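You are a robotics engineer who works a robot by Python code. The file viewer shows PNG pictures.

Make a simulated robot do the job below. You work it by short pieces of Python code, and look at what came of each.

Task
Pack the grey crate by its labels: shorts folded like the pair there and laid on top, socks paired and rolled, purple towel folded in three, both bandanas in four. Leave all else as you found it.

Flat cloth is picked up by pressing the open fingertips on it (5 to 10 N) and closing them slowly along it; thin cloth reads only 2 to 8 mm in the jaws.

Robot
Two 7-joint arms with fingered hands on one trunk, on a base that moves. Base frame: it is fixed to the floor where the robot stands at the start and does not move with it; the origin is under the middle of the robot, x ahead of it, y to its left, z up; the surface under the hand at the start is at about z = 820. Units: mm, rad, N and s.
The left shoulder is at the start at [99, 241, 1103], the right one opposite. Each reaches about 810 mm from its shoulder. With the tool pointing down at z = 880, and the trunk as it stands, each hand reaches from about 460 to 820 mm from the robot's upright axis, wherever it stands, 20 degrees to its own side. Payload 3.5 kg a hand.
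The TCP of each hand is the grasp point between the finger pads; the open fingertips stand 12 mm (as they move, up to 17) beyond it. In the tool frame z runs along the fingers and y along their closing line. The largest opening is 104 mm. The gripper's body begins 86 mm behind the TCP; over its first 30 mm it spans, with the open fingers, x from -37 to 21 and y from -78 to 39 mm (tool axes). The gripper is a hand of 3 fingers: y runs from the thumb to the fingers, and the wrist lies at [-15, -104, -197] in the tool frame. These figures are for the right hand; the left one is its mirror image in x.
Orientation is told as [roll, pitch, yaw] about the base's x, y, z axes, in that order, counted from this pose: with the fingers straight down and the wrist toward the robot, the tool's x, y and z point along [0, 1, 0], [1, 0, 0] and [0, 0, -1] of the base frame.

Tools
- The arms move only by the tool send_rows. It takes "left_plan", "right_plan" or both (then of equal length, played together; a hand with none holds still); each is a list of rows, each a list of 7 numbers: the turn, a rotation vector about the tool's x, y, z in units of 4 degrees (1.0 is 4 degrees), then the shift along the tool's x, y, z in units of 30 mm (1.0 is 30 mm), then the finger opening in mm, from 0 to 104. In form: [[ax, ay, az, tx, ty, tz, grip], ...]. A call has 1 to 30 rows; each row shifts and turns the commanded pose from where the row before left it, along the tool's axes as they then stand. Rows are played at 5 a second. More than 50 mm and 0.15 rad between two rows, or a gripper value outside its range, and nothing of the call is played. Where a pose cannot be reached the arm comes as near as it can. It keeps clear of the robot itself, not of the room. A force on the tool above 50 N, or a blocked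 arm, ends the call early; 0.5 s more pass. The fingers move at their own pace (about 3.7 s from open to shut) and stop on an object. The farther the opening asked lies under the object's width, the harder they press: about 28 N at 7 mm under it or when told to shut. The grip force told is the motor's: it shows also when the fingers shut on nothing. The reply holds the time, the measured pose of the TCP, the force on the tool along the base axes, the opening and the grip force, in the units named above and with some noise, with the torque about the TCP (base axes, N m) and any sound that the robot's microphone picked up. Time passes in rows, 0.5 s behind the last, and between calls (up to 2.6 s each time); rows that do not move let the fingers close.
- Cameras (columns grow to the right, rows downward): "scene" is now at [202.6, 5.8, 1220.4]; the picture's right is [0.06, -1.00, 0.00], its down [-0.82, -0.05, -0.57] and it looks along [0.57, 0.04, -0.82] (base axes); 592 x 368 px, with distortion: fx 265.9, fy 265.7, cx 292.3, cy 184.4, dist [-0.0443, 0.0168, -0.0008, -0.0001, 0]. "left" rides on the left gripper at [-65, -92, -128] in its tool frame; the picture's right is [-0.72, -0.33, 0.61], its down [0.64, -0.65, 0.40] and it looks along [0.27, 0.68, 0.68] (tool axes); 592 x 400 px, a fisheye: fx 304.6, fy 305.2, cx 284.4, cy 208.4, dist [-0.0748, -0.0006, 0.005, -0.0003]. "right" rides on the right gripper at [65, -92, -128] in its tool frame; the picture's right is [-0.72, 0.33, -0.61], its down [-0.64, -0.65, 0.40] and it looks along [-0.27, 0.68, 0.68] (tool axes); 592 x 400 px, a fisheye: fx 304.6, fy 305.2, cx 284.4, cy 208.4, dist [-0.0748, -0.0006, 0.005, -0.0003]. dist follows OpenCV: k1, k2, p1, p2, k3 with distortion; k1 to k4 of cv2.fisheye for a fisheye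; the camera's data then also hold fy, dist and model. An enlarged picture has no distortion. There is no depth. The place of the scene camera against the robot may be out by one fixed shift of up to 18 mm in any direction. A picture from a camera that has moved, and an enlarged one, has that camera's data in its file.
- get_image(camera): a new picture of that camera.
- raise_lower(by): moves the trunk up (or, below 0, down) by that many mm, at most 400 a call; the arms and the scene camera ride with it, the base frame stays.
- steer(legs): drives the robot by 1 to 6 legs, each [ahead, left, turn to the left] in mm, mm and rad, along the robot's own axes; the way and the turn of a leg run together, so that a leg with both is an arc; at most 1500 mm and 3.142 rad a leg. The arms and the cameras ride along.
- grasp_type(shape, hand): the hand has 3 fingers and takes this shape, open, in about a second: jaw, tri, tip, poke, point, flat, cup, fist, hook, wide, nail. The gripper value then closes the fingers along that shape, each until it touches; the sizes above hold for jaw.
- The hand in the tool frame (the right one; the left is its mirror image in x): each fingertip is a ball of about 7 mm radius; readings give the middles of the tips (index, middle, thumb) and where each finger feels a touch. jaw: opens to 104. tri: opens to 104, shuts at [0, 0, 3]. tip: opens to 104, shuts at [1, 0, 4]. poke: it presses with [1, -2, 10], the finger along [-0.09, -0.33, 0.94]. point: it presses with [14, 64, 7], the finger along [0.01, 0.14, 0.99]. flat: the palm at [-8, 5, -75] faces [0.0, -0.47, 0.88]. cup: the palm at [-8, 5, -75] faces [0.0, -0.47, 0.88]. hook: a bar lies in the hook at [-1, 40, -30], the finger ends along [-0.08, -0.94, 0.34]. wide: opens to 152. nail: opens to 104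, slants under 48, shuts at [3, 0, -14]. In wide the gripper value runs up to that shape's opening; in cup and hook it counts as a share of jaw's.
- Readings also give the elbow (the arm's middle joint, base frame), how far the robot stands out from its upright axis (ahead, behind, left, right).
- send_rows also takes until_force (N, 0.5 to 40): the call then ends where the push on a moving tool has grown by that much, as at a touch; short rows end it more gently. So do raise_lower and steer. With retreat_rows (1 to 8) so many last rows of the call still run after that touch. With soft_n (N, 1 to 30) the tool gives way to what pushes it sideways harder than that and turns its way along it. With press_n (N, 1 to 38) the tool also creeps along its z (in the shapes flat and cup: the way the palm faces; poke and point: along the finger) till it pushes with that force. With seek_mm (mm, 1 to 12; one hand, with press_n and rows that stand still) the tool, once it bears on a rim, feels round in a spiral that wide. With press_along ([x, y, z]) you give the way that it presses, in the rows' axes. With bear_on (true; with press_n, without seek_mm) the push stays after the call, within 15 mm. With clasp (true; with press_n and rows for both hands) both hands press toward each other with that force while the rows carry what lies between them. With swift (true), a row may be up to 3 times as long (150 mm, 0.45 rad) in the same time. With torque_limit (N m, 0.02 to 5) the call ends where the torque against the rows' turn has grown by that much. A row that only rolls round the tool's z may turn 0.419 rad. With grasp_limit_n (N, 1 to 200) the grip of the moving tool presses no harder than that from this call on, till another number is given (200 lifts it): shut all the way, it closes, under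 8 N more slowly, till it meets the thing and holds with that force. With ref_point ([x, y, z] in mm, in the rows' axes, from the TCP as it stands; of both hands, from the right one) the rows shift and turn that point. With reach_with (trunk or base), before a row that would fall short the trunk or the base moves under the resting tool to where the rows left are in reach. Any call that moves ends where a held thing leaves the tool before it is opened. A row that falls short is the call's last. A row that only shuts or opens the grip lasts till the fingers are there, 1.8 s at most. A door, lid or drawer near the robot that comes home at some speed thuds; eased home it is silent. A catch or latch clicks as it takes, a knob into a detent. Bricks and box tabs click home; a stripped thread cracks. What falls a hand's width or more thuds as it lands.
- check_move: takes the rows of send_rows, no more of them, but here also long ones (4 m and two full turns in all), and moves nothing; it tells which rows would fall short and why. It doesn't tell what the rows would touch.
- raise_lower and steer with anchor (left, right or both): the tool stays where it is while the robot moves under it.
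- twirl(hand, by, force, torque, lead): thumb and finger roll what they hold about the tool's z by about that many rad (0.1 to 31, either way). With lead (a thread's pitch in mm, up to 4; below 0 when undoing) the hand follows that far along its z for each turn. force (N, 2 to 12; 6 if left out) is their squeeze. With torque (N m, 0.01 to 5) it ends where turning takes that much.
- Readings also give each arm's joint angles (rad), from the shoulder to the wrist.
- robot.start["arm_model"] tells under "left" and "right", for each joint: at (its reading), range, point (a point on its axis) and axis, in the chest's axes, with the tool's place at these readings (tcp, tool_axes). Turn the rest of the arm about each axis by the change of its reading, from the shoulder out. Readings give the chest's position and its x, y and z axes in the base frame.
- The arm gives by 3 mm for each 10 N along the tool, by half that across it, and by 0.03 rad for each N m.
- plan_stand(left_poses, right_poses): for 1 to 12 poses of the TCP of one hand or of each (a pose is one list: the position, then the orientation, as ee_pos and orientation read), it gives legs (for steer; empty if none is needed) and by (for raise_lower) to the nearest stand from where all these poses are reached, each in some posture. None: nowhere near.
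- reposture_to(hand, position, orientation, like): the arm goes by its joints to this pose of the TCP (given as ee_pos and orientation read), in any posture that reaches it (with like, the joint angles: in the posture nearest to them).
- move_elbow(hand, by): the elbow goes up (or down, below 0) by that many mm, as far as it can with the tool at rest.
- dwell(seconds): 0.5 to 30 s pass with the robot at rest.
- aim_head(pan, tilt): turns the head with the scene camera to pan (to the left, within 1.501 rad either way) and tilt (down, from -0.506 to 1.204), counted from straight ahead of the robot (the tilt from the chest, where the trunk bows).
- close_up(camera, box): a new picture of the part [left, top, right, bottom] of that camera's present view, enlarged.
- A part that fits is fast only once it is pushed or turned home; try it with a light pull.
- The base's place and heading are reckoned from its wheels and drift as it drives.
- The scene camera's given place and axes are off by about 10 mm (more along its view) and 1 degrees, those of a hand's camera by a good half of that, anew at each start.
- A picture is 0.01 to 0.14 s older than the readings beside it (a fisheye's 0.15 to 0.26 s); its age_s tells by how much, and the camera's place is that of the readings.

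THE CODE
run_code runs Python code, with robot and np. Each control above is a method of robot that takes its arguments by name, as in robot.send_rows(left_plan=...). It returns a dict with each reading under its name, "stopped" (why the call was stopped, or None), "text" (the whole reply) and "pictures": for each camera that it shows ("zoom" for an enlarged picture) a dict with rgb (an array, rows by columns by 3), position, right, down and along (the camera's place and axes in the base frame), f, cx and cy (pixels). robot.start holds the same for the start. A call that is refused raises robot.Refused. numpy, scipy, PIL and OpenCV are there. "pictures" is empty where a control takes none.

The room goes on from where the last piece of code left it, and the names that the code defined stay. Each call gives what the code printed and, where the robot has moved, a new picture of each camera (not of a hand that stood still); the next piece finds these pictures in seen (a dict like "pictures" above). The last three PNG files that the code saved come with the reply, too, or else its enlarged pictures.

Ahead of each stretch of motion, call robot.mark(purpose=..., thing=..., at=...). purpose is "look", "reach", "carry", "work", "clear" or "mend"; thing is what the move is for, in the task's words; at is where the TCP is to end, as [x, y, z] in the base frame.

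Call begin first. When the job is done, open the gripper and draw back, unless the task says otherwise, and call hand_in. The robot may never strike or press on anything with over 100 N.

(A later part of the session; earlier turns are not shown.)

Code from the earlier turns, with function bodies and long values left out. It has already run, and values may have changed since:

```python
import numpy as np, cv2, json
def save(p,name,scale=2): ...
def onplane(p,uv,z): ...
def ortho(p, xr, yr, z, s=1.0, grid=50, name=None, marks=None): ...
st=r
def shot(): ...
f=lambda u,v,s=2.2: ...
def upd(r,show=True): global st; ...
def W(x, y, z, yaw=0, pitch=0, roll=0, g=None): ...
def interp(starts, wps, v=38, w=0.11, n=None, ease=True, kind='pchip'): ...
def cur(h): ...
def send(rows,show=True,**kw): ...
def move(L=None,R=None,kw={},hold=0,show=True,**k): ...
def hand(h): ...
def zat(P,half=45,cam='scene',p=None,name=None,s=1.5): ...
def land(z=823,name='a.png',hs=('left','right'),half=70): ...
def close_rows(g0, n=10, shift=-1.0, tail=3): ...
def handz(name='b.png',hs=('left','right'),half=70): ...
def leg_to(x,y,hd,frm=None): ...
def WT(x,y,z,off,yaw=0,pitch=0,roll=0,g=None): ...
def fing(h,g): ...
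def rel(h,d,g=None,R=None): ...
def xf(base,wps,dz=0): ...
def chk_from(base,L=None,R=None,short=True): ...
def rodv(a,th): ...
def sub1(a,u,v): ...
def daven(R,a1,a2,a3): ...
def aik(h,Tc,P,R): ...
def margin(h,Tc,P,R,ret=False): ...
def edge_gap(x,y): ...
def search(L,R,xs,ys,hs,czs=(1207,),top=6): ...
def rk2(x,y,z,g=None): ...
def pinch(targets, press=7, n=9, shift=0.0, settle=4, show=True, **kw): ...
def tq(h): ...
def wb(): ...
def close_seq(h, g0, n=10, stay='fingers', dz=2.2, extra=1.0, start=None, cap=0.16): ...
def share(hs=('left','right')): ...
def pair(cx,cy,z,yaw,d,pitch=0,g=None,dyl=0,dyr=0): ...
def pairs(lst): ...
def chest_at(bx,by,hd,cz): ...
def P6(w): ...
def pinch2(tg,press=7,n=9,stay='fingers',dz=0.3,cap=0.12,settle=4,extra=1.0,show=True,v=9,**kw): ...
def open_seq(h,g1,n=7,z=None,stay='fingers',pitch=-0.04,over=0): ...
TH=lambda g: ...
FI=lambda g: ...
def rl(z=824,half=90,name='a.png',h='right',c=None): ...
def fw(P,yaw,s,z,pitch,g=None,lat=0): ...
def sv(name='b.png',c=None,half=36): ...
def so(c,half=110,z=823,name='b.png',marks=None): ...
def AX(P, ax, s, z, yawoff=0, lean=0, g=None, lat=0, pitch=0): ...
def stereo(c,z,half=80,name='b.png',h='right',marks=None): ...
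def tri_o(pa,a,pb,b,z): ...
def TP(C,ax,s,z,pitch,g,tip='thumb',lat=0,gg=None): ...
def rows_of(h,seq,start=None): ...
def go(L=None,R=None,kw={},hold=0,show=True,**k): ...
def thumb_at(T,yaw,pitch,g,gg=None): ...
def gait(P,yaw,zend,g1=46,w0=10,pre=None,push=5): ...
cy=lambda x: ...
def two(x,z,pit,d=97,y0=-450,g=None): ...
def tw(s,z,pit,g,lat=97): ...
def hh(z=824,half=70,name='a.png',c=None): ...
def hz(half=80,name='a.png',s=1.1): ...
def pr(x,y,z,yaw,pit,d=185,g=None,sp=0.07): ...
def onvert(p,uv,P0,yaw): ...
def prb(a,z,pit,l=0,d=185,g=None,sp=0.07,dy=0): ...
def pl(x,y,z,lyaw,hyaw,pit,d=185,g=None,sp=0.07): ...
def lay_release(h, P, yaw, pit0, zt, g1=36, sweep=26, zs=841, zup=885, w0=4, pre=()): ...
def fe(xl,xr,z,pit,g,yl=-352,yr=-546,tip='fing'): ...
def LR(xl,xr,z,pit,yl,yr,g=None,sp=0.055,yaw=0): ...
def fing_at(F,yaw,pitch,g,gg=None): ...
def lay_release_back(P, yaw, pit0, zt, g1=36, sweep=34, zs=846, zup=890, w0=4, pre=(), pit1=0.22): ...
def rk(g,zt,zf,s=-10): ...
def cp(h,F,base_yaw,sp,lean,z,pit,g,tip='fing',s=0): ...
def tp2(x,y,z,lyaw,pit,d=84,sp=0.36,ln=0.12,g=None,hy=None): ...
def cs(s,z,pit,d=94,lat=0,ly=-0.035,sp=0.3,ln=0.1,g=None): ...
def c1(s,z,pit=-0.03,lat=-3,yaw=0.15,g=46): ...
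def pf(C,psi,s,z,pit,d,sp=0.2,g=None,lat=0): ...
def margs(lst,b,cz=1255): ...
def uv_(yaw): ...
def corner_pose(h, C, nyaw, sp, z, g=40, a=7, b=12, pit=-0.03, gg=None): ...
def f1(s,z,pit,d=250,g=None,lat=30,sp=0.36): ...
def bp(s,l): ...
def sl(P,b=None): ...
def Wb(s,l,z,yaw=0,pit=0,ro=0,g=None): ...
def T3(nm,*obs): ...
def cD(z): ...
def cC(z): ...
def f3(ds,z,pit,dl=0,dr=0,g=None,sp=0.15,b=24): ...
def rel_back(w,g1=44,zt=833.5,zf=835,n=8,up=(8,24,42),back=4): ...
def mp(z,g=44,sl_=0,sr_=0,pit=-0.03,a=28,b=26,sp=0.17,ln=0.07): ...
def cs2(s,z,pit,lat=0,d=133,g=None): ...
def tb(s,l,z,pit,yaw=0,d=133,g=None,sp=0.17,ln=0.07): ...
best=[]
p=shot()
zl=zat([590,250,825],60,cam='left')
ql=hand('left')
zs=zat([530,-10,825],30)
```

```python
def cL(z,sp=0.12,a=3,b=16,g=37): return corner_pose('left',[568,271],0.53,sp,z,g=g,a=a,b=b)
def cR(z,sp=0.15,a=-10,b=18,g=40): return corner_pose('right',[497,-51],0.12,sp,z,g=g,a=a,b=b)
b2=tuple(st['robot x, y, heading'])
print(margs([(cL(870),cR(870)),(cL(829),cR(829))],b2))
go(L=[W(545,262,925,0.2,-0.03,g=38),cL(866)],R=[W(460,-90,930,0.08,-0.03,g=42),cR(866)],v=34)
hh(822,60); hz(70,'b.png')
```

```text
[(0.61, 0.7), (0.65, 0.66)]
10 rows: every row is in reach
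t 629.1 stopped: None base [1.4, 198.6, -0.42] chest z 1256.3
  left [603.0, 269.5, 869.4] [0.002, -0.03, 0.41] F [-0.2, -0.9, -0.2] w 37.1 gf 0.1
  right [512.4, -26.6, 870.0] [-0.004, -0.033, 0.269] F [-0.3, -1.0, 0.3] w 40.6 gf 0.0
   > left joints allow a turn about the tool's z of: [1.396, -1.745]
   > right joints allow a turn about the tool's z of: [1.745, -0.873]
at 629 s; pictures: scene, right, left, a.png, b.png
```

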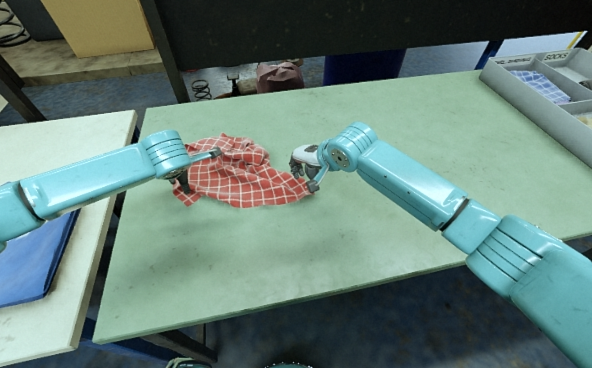

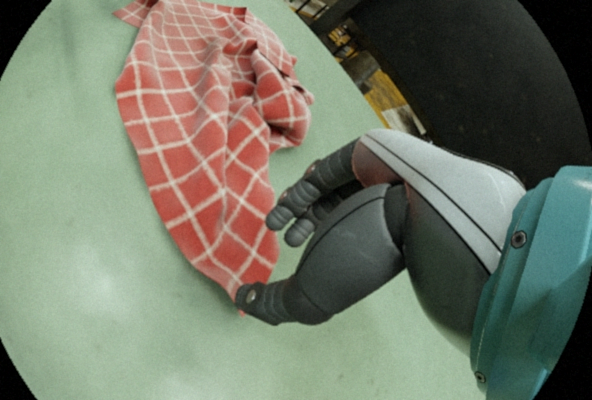

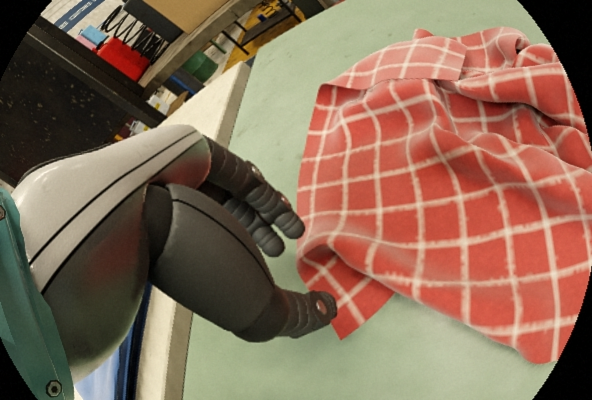

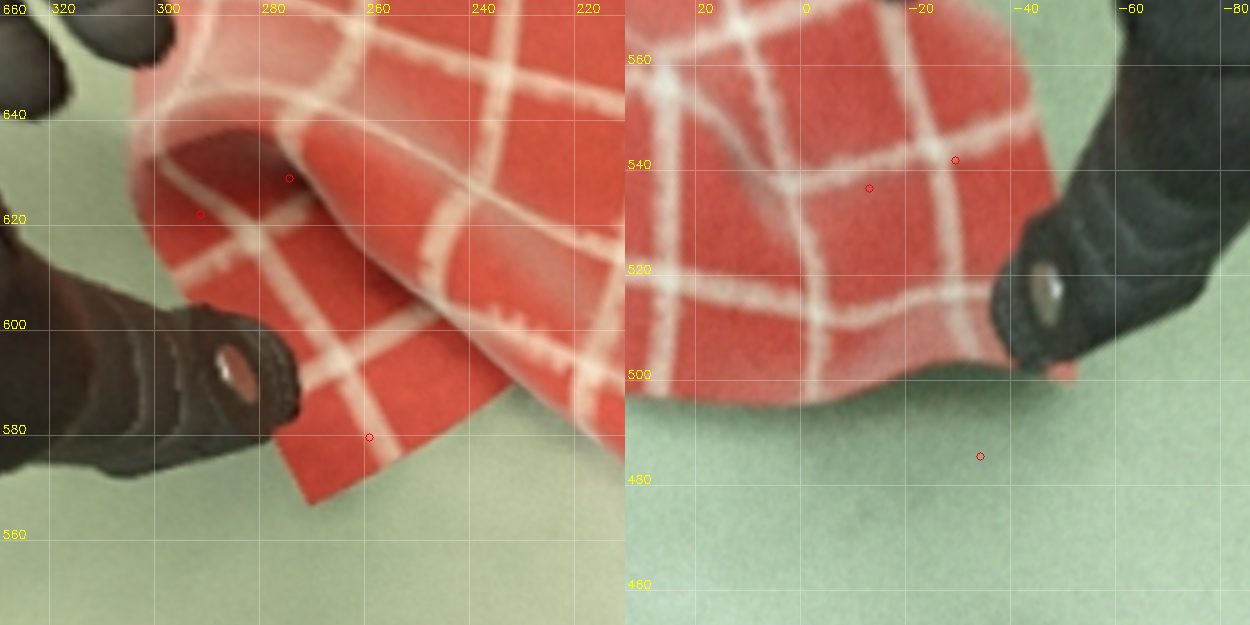

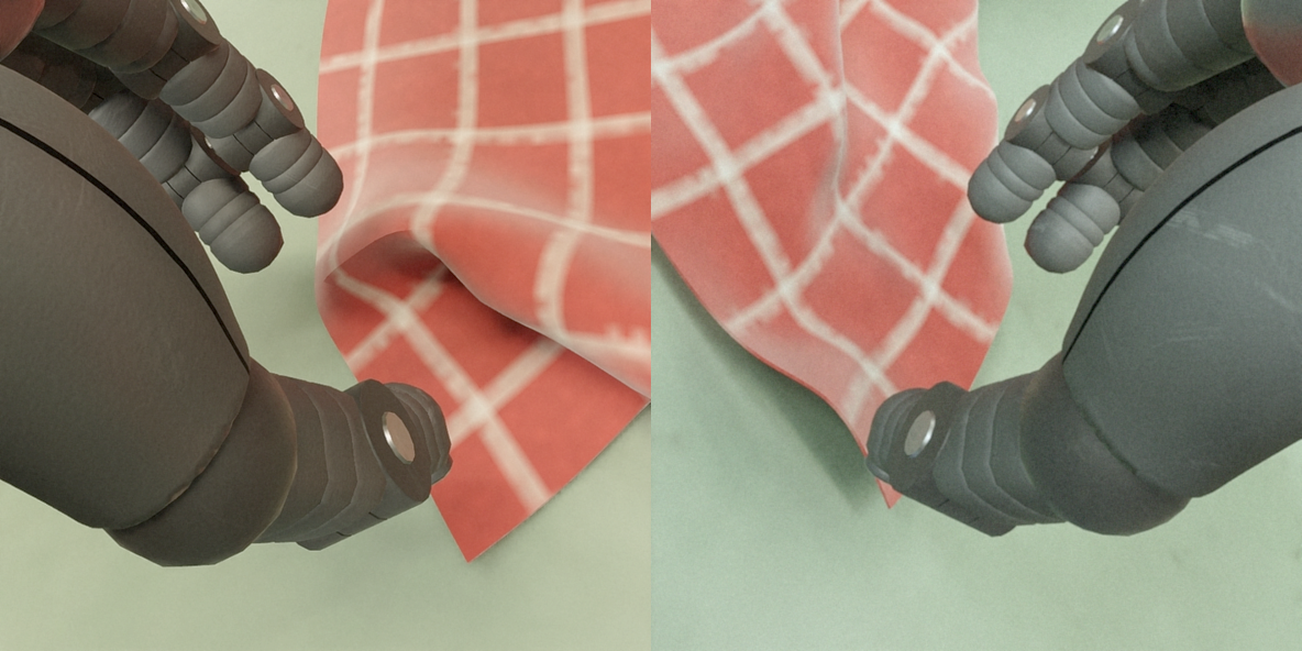

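```python
Lw=[cL(846,a=-14),cL(835,a=-11),cL(832.5,a=1)]; Rw=[cR(850),cR(840),cR(835,a=-9)]
move(L=Lw,R=Rw,v=11,show=False)
z=zat([600,272,825],60,cam='left'); save(z,'b.png',1.2)
pinch2({'left':cL(829,a=3),'right':cR(829,a=-9)},press=6.5,n=10,stay={'left':'mid','right':'fingers'},dz={'left':0.0,'right':0.5},cap=0.12,settle=3)
print(st['left_fingertips'],st['right_fingertips'])
hz(70)
```

```text
t 634.5 stopped: None base [1.4, 198.6, -0.42] chest z 1256.4
  left [603.9, 268.1, 830.1] [-0.009, -0.079, 0.412] F [-0.3, -0.9, 7.3] w 2.8 gf 28.2
  right [530.0, -20.0, 830.4] [0.005, -0.105, 0.276] F [-1.2, 0.7, 6.8] w 2.8 gf 27.9
   > left joints allow a turn about the tool's z of: [1.222, -1.571]
   > right joints allow a turn about the tool's z of: [1.571, -0.698]
[[-5.8, 7.1, 2.9], [10.3, 4.1, 2.6], [1.4, -2.3, 0.2]] [[6.6, 6.3, 2.7], [-10.1, 2.7, 0.4], [-0.5, -0.4, -0.8]]
at 634 s; pictures: scene, right, left, b.png, a.png
```

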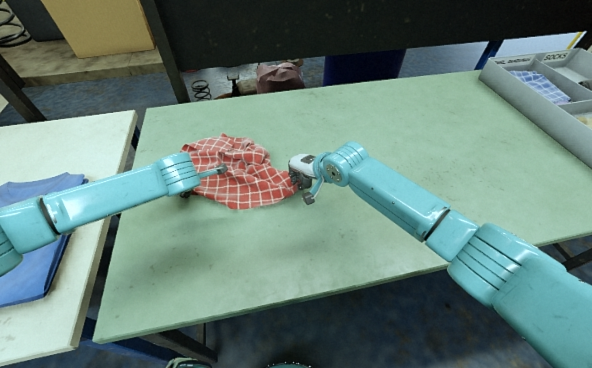

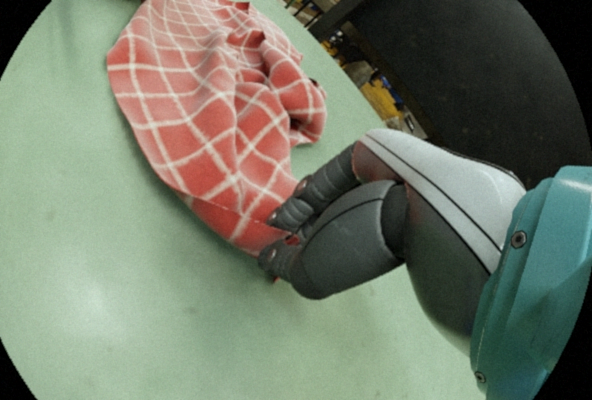

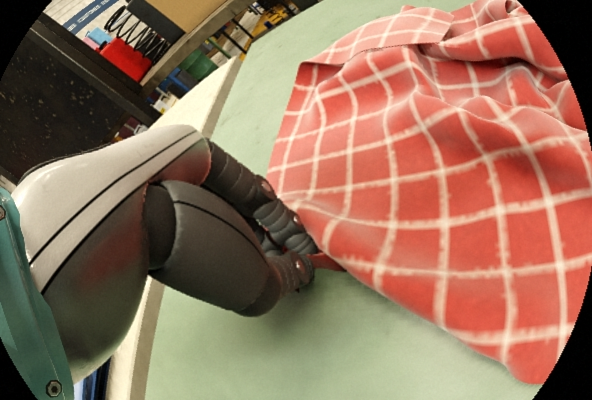

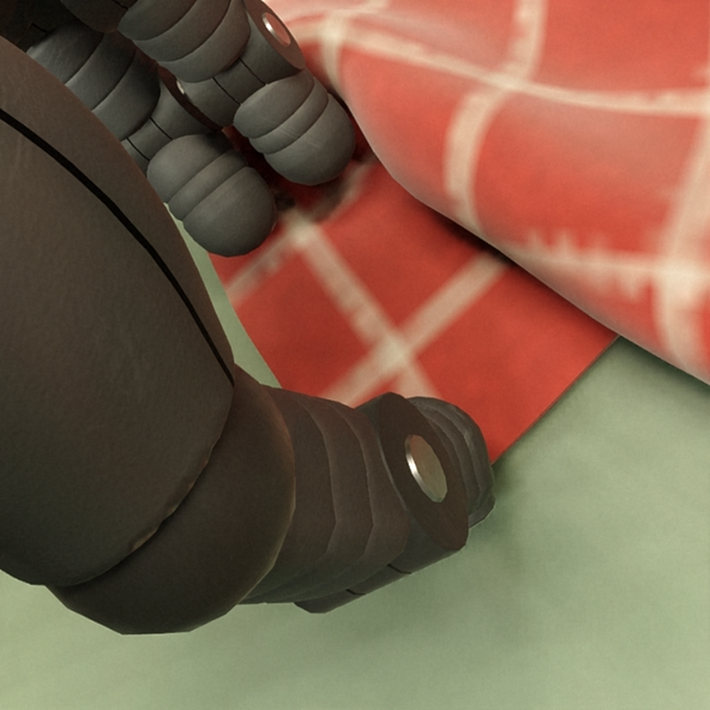

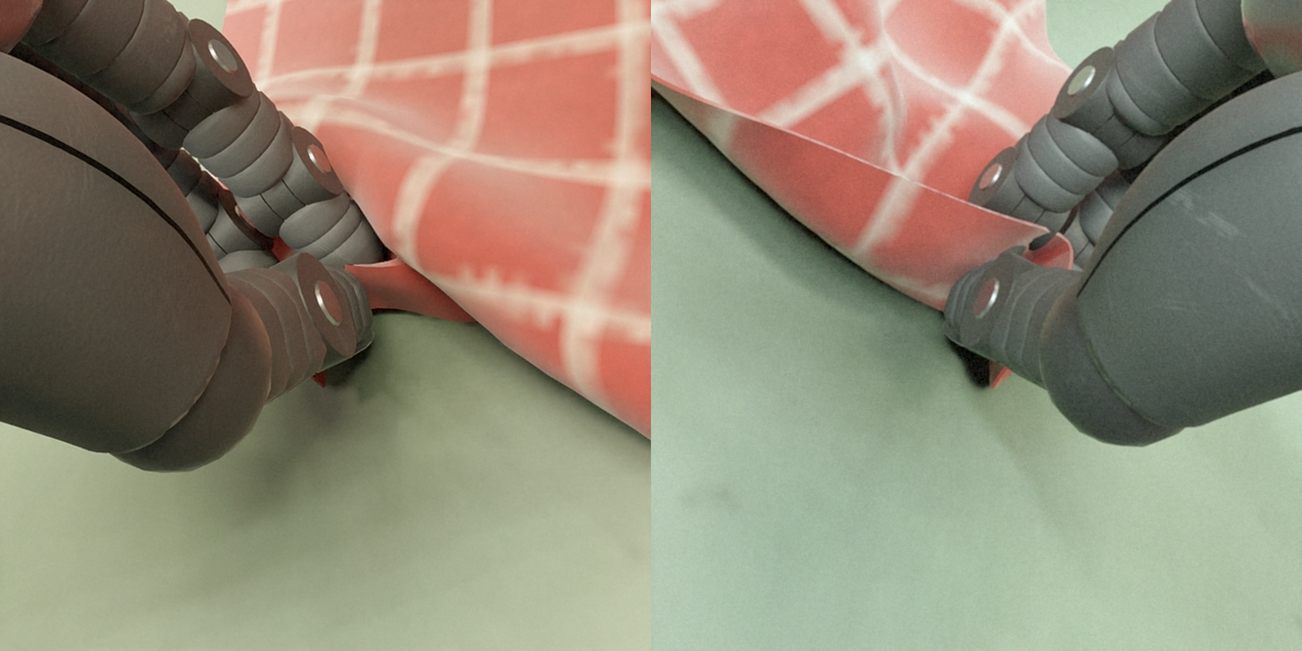

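```python
O=np.array(b2[:2]); psi=-0.55
def f2(s,z,pit,d=300,lat=50,sp=0.15,g=None,ps=None): return pf(O,psi if ps is None else ps,s,z,pit,d,sp,g,lat)
lst=[(W(600,268,870,0.3,-0.07),W(530,-20,870,0.2,-0.09)),(W(600,268,960,-0.1,-0.05),W(525,-20,960,0.02,-0.05)),f2(540,1110,0,ps=-0.38,lat=110),f2(460,1205,0.05,ps=-0.5,lat=70),f2(405,1235,0.1)]
print(margs(lst,b2)); L,R=pairs(lst)
robot.mark(purpose='work',thing='red bandana (lift by two corners)',at=[float(v) for v in L[-1][0]])
go(L,R,v=28,hold=4)
print(st['left_fingertips'],st['right_fingertips'])
p=shot(); save(p,'a.png',2); hz(90,'b.png')
```

```text
[(0.65, 0.66), (0.54, 0.68), (0.6, 0.74), (0.54, 0.49), (0.48, 0.34)]
21 rows: every row is in reach
t 639.6 stopped: None base [1.4, 198.6, -0.42] chest z 1254.5
  left [453.9, 158.5, 1231.7] [-0.002, 0.108, -0.703] F [0.1, -0.6, -0.6] w 0.3 gf 27.8
  right [296.0, -97.7, 1232.1] [-0.005, 0.103, -0.405] F [0.7, -0.4, -0.3] w 0.0 gf 28.1
   > left joints allow a turn about the tool's z of: [2.269, -2.443]
   > right joints allow a turn about the tool's z of: [2.443, -3.142]
[[-7.2, 4.5, 2.9], [11.2, 4.8, 3.2], [1.6, -1.6, -0.1]] [[6.6, 6.1, 3.9], [-12.0, 3.5, 1.4], [0.7, 1.1, 0.4]]
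at 641 s; pictures: scene, right, left, a.png, b.png
```

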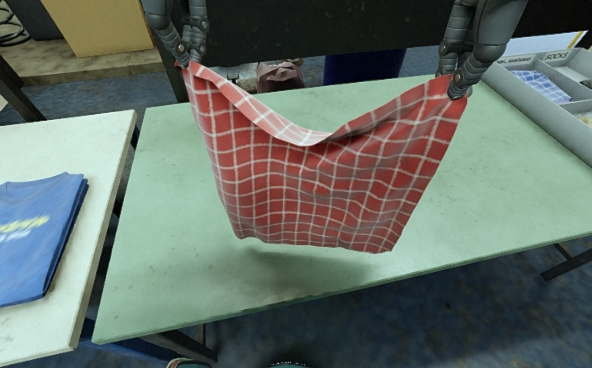

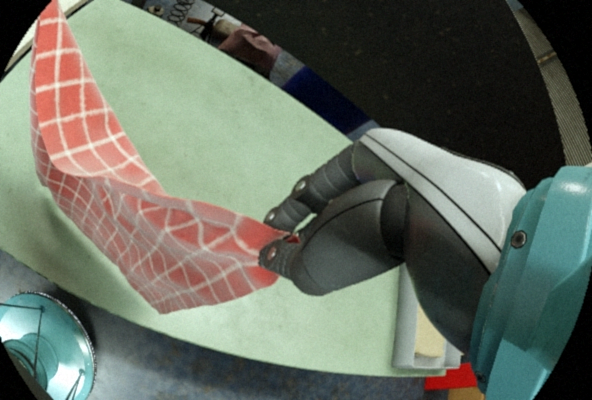

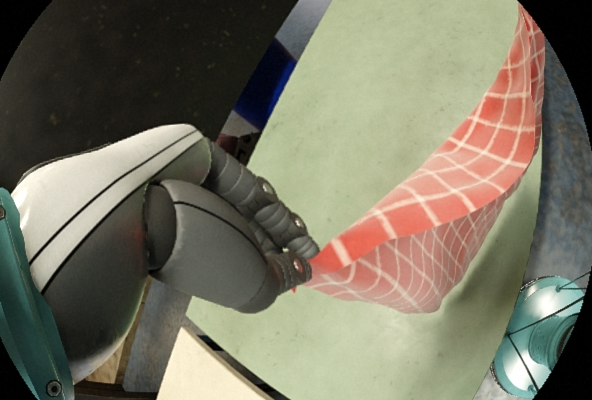

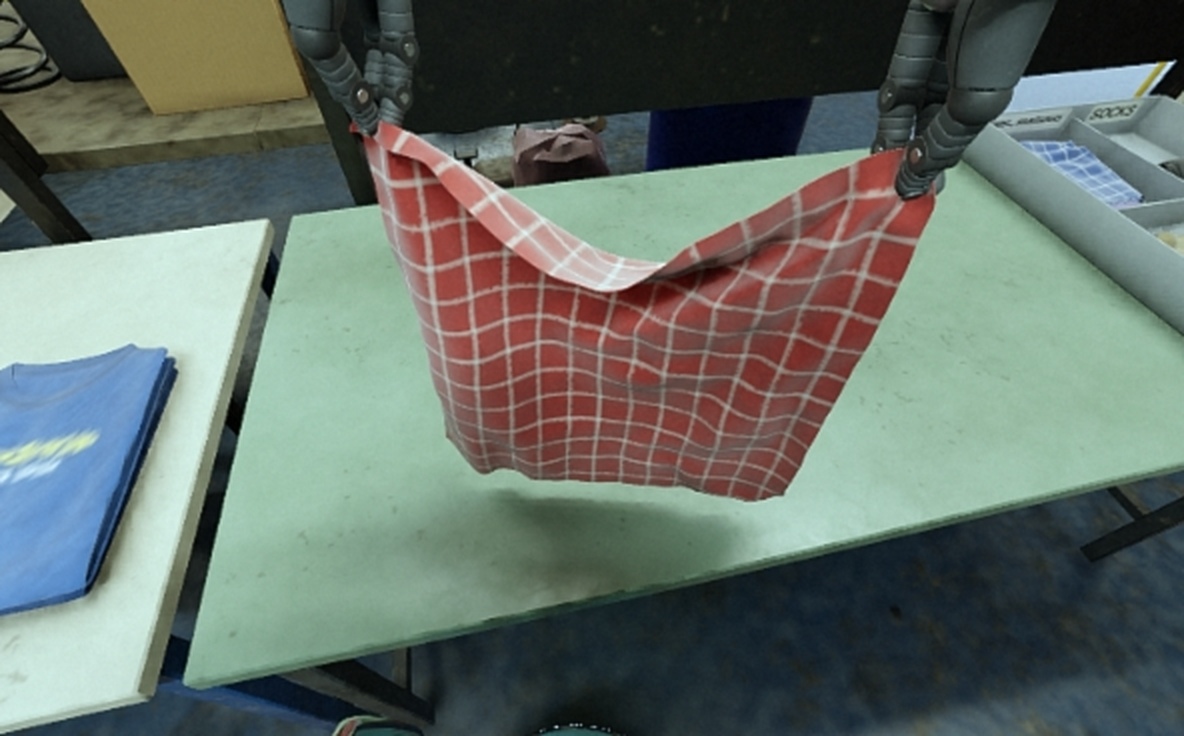

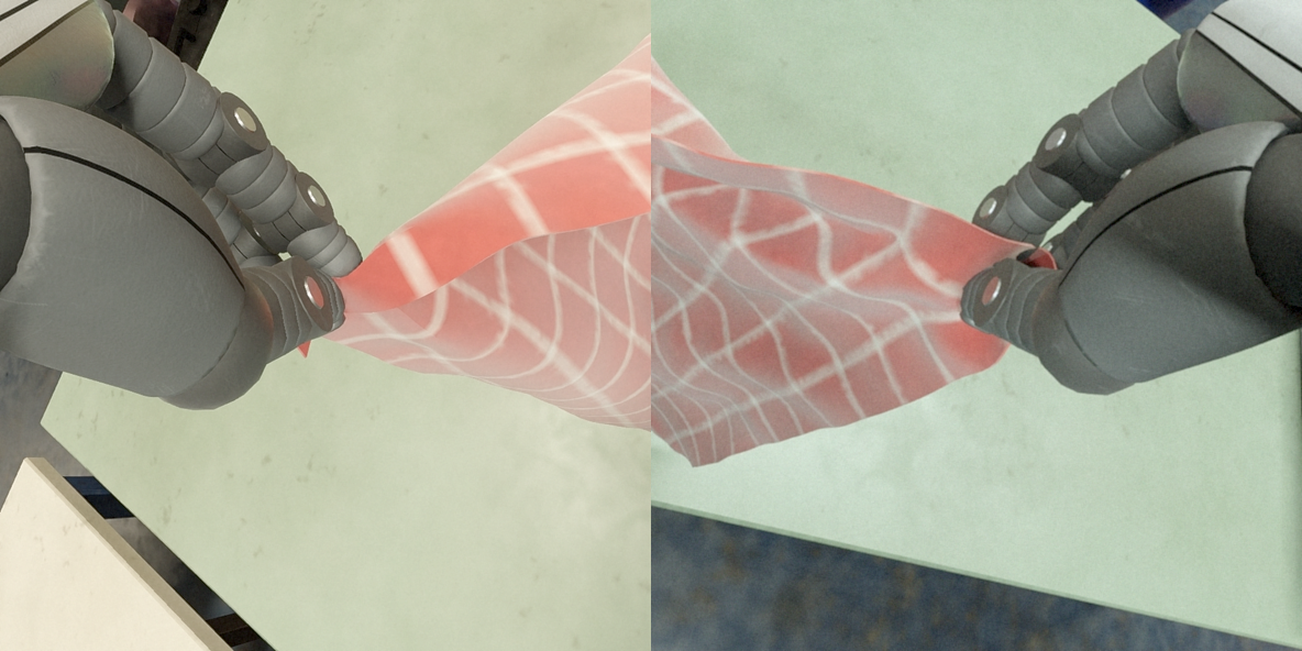

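```python
lst=[f2(400,1228,0.1,330),f2(412,1212,0.08,336),f2(458,1190,0.02,336),f2(525,1160,-0.05,336),f2(625,1074,-0.2,336),f2(712,975,-0.3,336)]
print(margs(lst,b2)); L,R=pairs(lst)
robot.mark(purpose='work',thing='red bandana (fold in half)',at=[float(v) for v in L[-1][0]])
go(L,R,v=24)
print(st['left_fingertips'],st['right_fingertips'])
p=shot(); save(p,'a.png',2)
z=zat([480,-20,822],75); ortho(z,(290,760),(-280,240),821,2.0,grid=20,name='b.png')
```

```text
[(0.45, 0.29), (0.44, 0.27), (0.52, 0.33), (0.7, 0.47), (1.0, 0.73), (0.34, 0.89)]
19 rows: every row is in reach
t 645.4 stopped: None base [1.4, 198.6, -0.42] chest z 1255.3
  left [722.3, 11.5, 975.2] [0.003, -0.3, -0.7] F [0.3, -0.6, -0.1] w 0.3 gf 27.3
  right [546.4, -274.0, 974.7] [-0.005, -0.295, -0.394] F [-1.6, 0.5, 0.0] w 0.0 gf 28.5
   > left joints allow a turn about the tool's z of: [0.0, -1.047]
   > right joints allow a turn about the tool's z of: [1.396, -0.349]
[[-7.1, 4.1, 3.2], [11.2, 4.8, 3.2], [1.6, -1.6, -0.1]] [[6.7, 4.7, 3.3], [-12.0, 3.5, 1.4], [-0.5, 0.3, 0.3]]
at 646 s; pictures: scene, right, left, a.png, b.png
```

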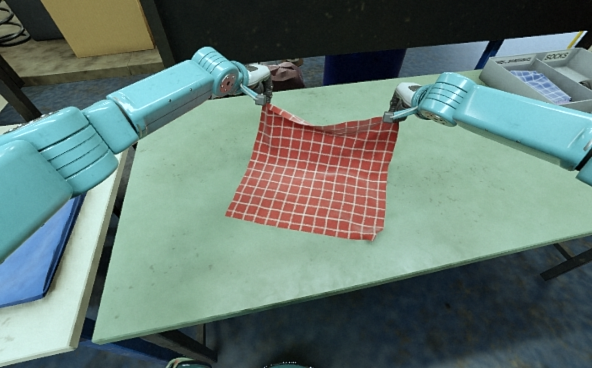

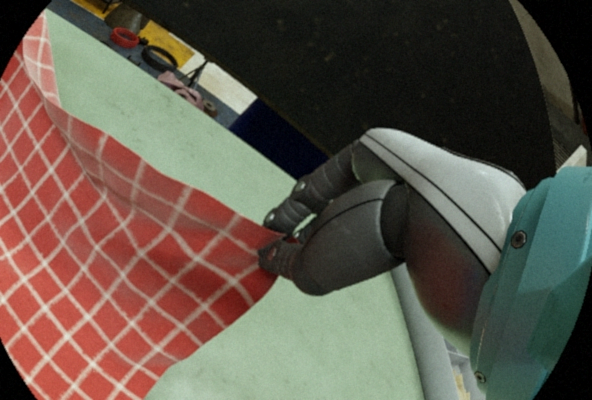

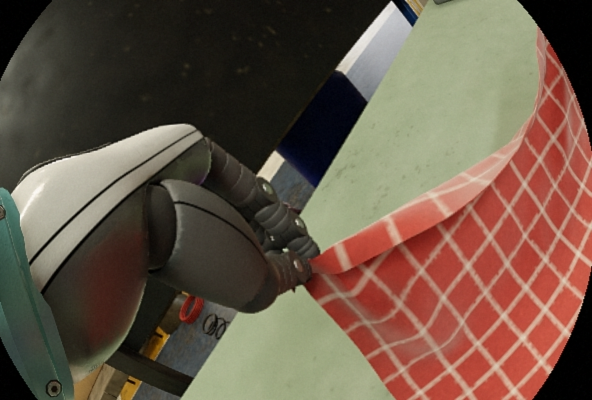

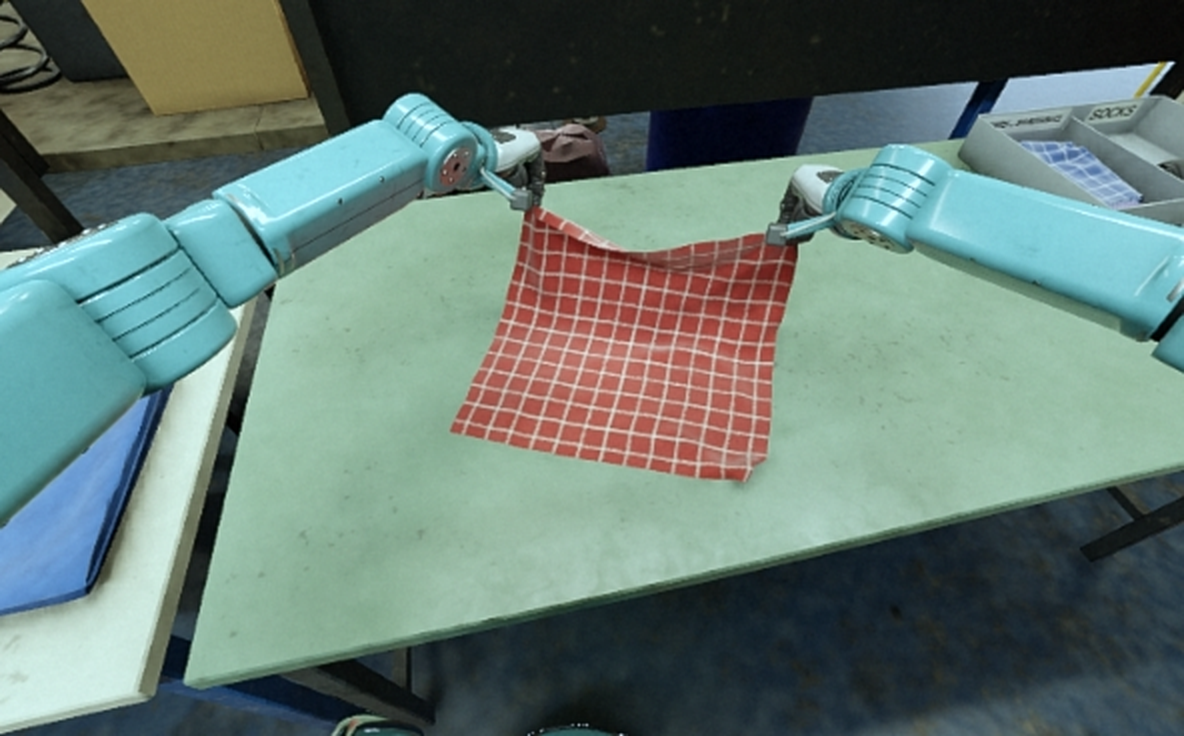

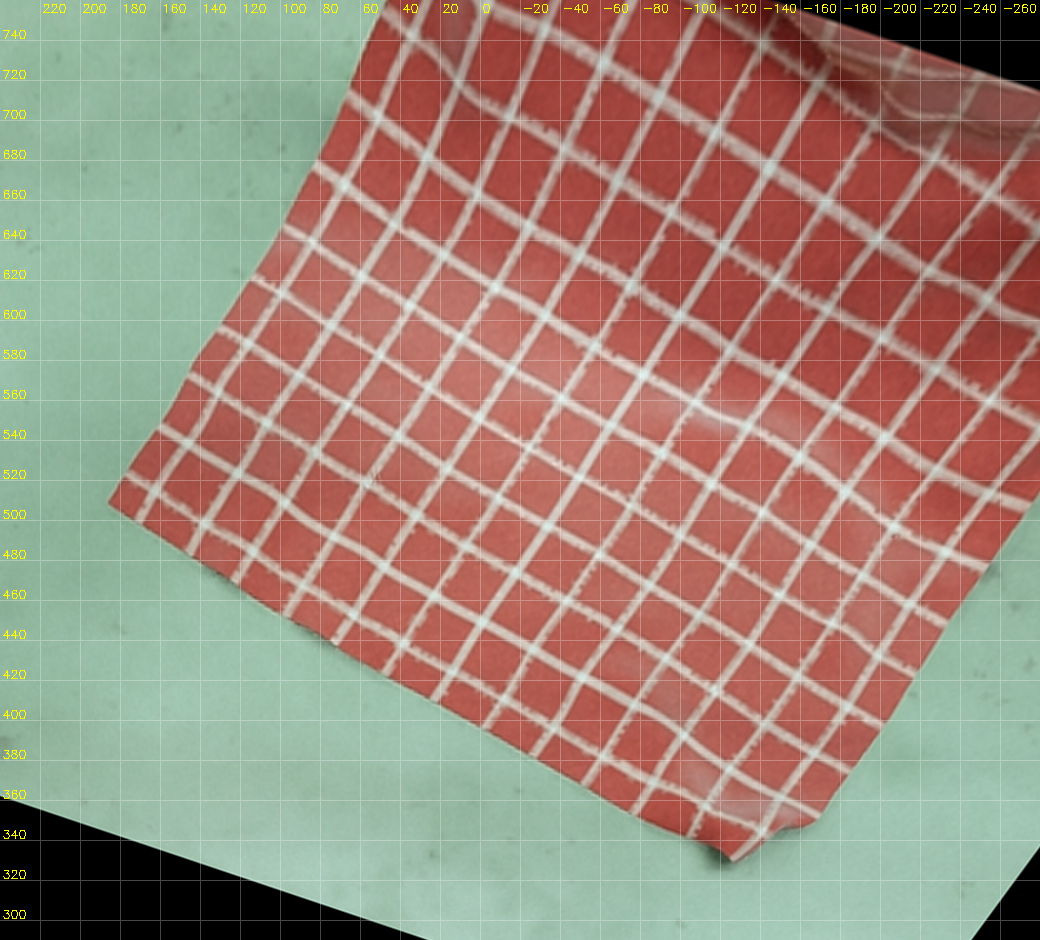

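```python
CL=np.array([508,186.]); CR=np.array([316,-146.]); pf1=-0.55; uf,nf=uv_(pf1)
def f3(ds,z,pit,dl=0,dr=0,g=None,sp=0.15,bl=22,br=26):
    a=CL+(ds+dl)*uf-bl*nf; c=CR+(ds+dr)*uf+br*nf
    return W(a[0],a[1],z,pf1-sp,pit,g=g),W(c[0],c[1],z,pf1+sp,pit,g=g)
lst=[f3(205,985,-0.25),f3(138,965,-0.15,dr=-4),f3(75,918,-0.02,dr=-9),f3(40,872,0.05,dr=-13)]
print(margs(lst,b2)); L,R=pairs(lst)
go(L,R,v=22)
print(st['left_fingertips'],st['right_fingertips'])
z=zat([480,-20,825],70); ortho(z,(290,740),(-290,240),824,2.0,grid=20,name='b.png'); save(z,'c.png',1.8)
hz(110)
```

```text
[(0.97, 0.9), (0.88, 0.66), (0.74, 0.53), (0.71, 0.51)]
15 rows: every row is in reach
t 649.0 stopped: None base [1.4, 198.6, -0.42] chest z 1255.5
  left [530.0, 146.7, 872.1] [-0.007, 0.045, -0.696] F [0.4, -0.8, -0.1] w 0.0 gf 27.9
  right [353.2, -136.7, 871.4] [0.002, 0.047, -0.403] F [0.5, -0.7, 0.5] w 0.0 gf 27.6
   > left joints allow a turn about the tool's z of: [2.094, -2.618]
   > right joints allow a turn about the tool's z of: [2.094, -0.873]
[[-6.7, 4.9, 3.2], [11.2, 4.8, 3.2], [1.6, -1.6, -0.1]] [[8.0, 6.5, 4.4], [-12.5, 3.0, 2.7], [-0.9, 1.1, 0.4]]
at 649 s; pictures: scene, right, left, b.png, c.png, a.png
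```

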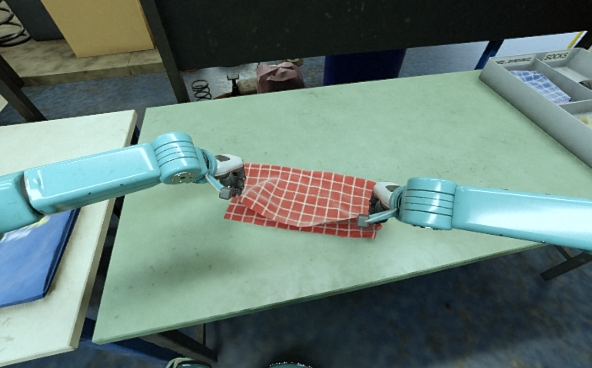

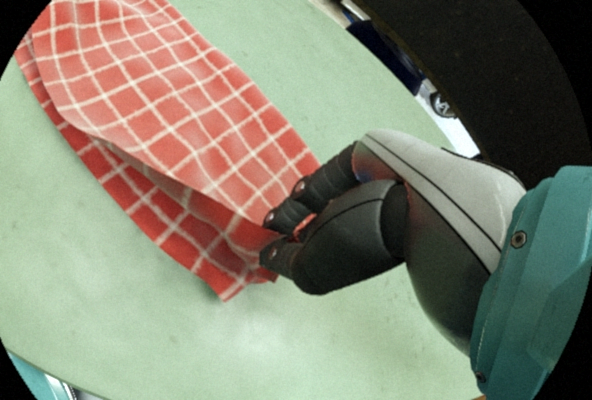

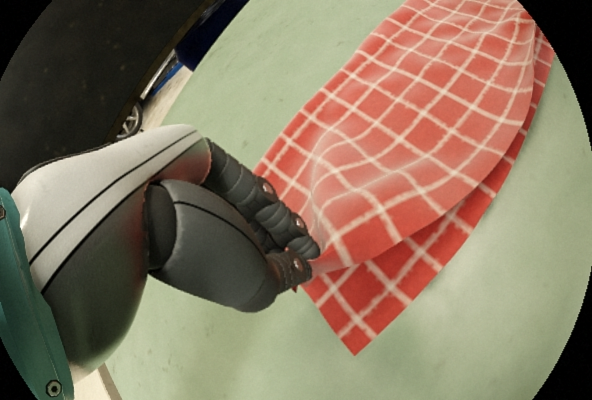

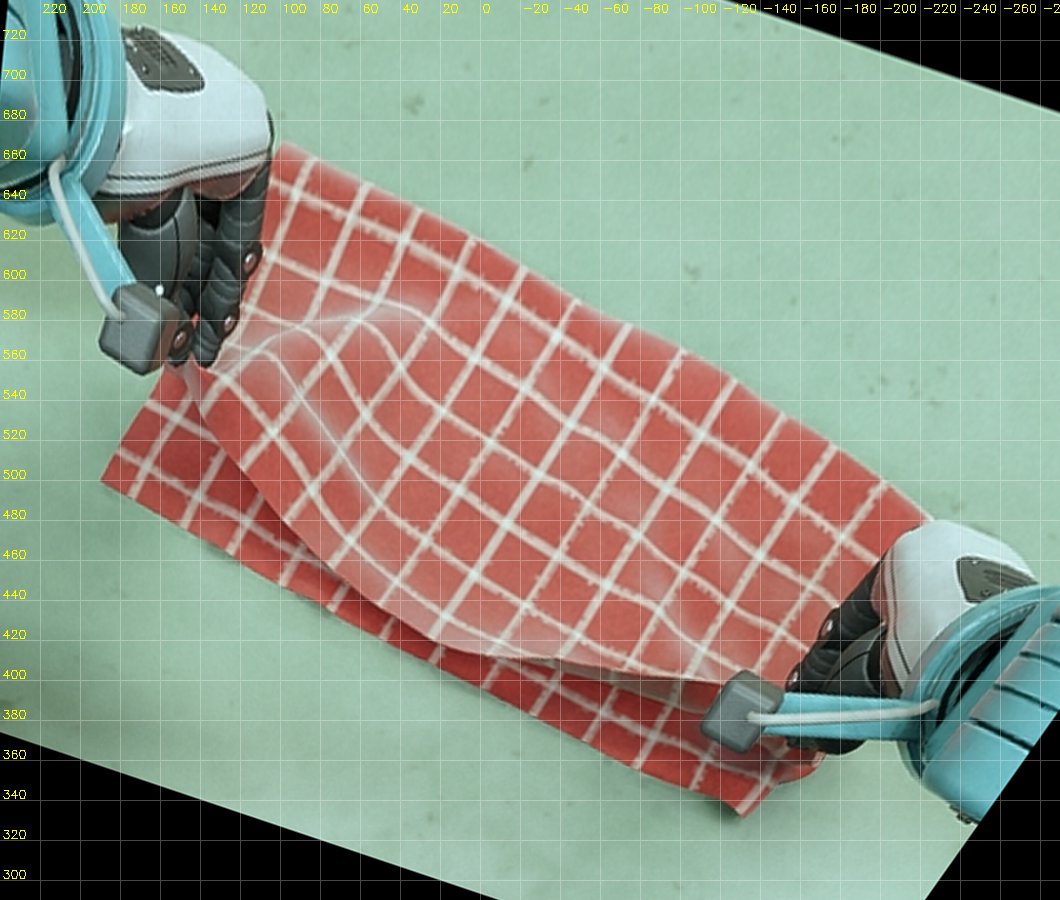

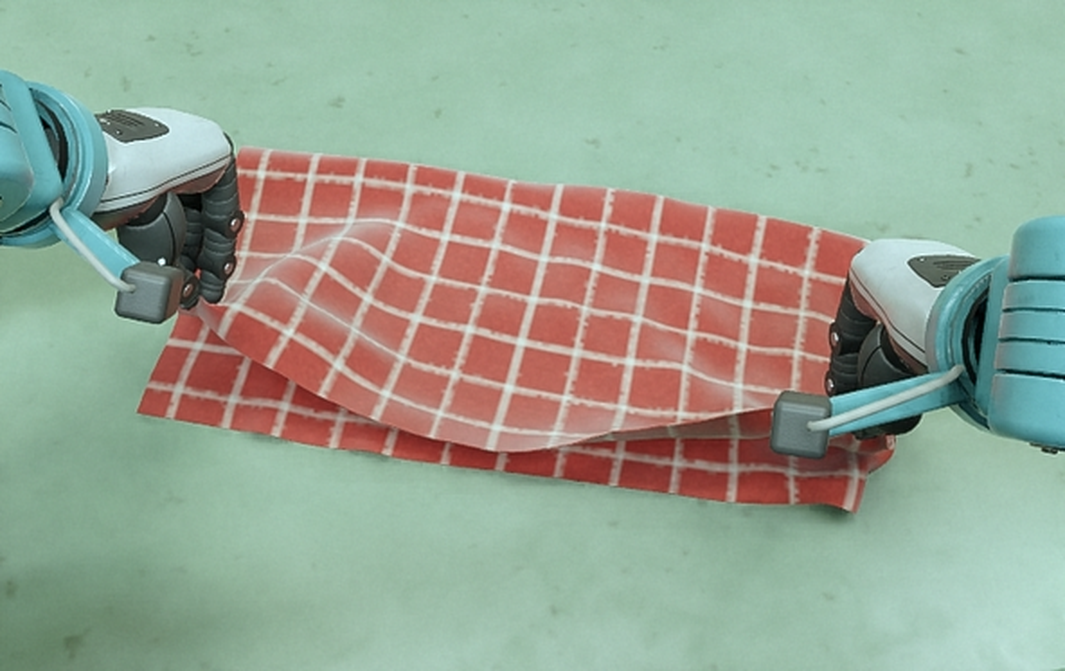

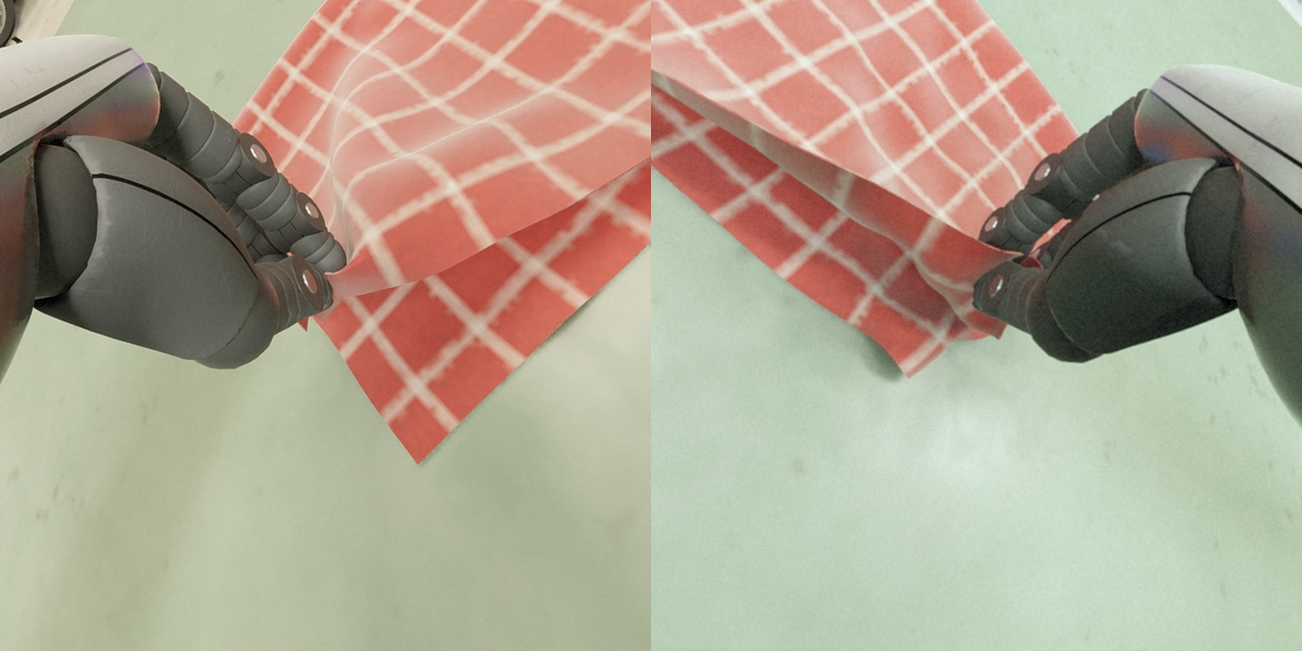

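```python
CL=np.array([500,190.]); CR=np.array([321,-148.])
w1=f3(42,853,0.05,dr=-24,bl=20,br=24); w2=f3(37,838,0.02,dr=-22,bl=19,br=23)
s0=interp({h:cur(h) for h in('left','right')},{'left':[w1[0],w2[0]],'right':[w1[1],w2[1]]},v=11)
rows={h+'_plan':rows_of(h,s0[h]+rel_back(w2[i],back=(4,10)[i])) for i,h in enumerate(('left','right'))}
send(rows)
z=zat([480,-20,825],70); ortho(z,(290,740),(-290,240),824,2.0,grid=20,name='b.png')
hz(110)
```

```text
t 653.0 stopped: None base [1.4, 198.6, -0.42] chest z 1255.6
  left [504.3, 169.4, 880.1] [-0.002, -0.026, -0.703] F [0.1, 0.0, -0.5] w 41.6 gf 0.1
  right [318.4, -125.1, 880.0] [0.0, -0.024, -0.401] F [-0.3, -0.7, 0.0] w 40.9 gf 0.0
   > left joints allow a turn about the tool's z of: [3.491, -2.269]
   > right joints allow a turn about the tool's z of: [1.571, -1.047]
at 653 s; pictures: scene, right, left, b.png, a.png
```

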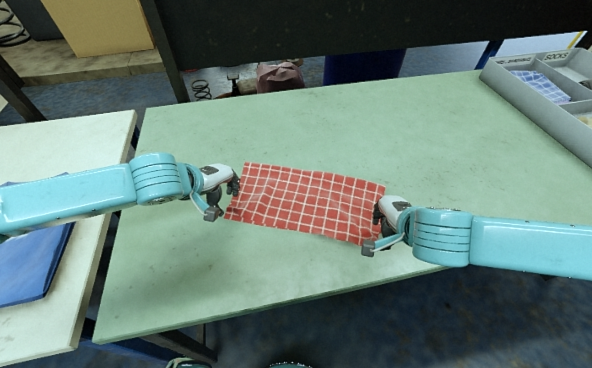

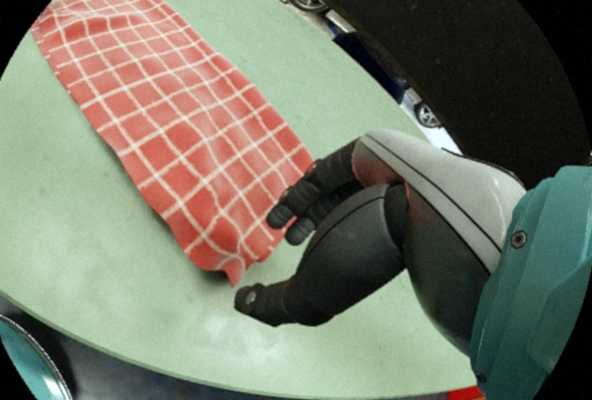

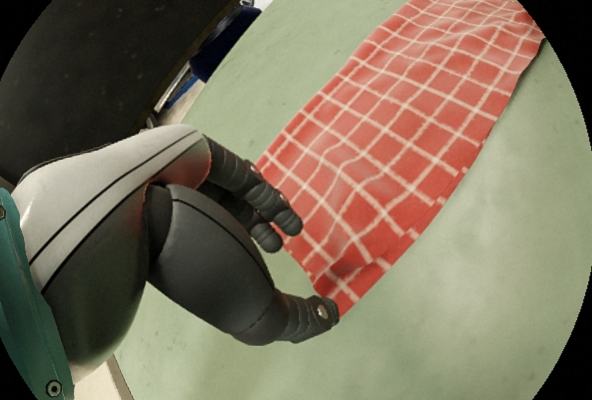

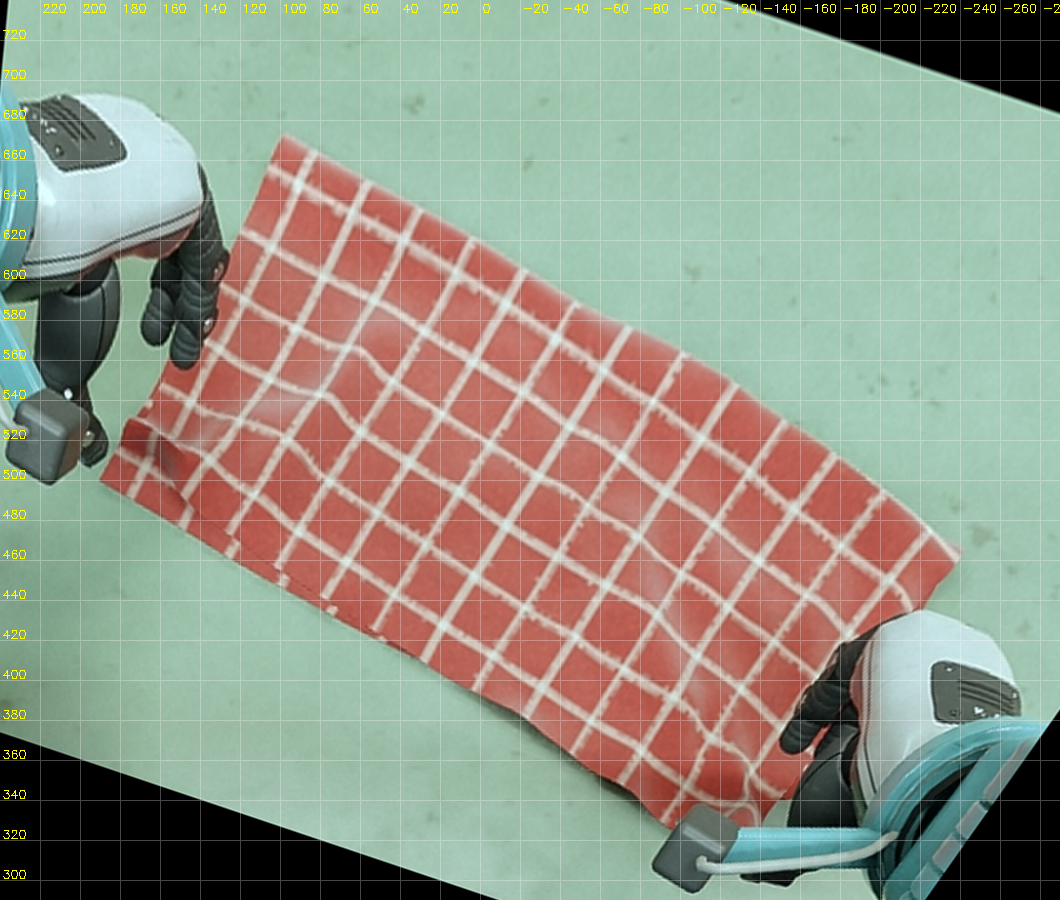

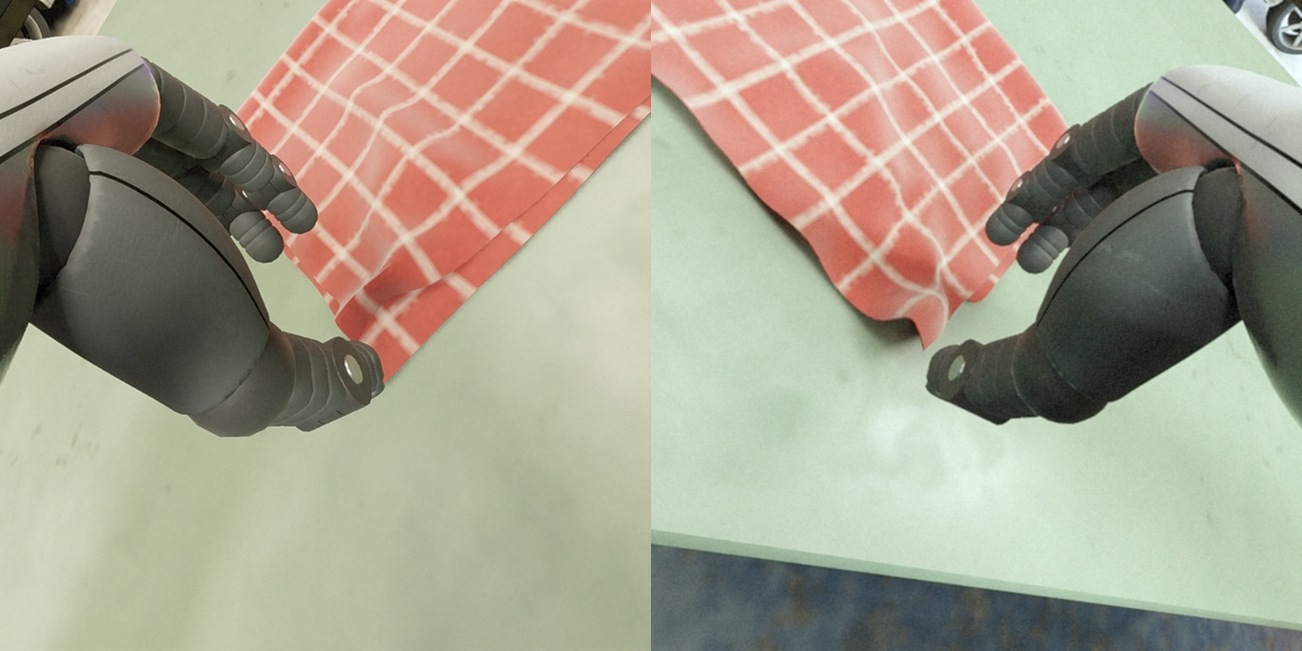

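```python
p=shot(); print([onplane(p,np.array(uv),819.5)[0].round() for uv in((300,295),(450,264),(588,236))])
Mc=np.array([493,-23.]); ax=1.05
lst=[tp2(*Mc,832,ax,-0.03,d=135,sp=0.17,ln=0.07),tp2(*Mc,1060,ax,0,d=135,sp=0.17,ln=0.07)]
print(margs(lst,(60,-390,0.72)))
robot.mark(purpose='reach',thing='red bandana (middle line)',at=[float(v) for v in lst[0][0][0]])
upd(robot.steer(legs=[leg_to(58,-392,0.70)]))
p=shot(); save(p,'a.png',2)
z=zat([493,-23,825],68); ortho(z,(280,720),(-280,230),824,2.0,grid=20,name='b.png'); save(z,'c.png',1.7)
```

```text
[array([269.,  72., 820.]), array([ 223., -264.,  820.]), array([ 171., -627.,  820.])]
[(0.71, 0.69), (0.7, 0.91)]
t 656.8 stopped: None base [52.1, -393.3, 0.715] chest z 1255.6
  left [293.9, 53.8, 880.2] [0.005, -0.023, 0.433] F [0.7, -0.1, 0.1] w 41.6 gf 0.0
  right [482.7, -238.3, 880.0] [0.0, -0.024, 0.735] F [0.4, -0.7, -0.3] w 40.9 gf 0.0
   > cut short: leg 1
at 657 s; pictures: scene, right, left, a.png, b.png, c.png
```

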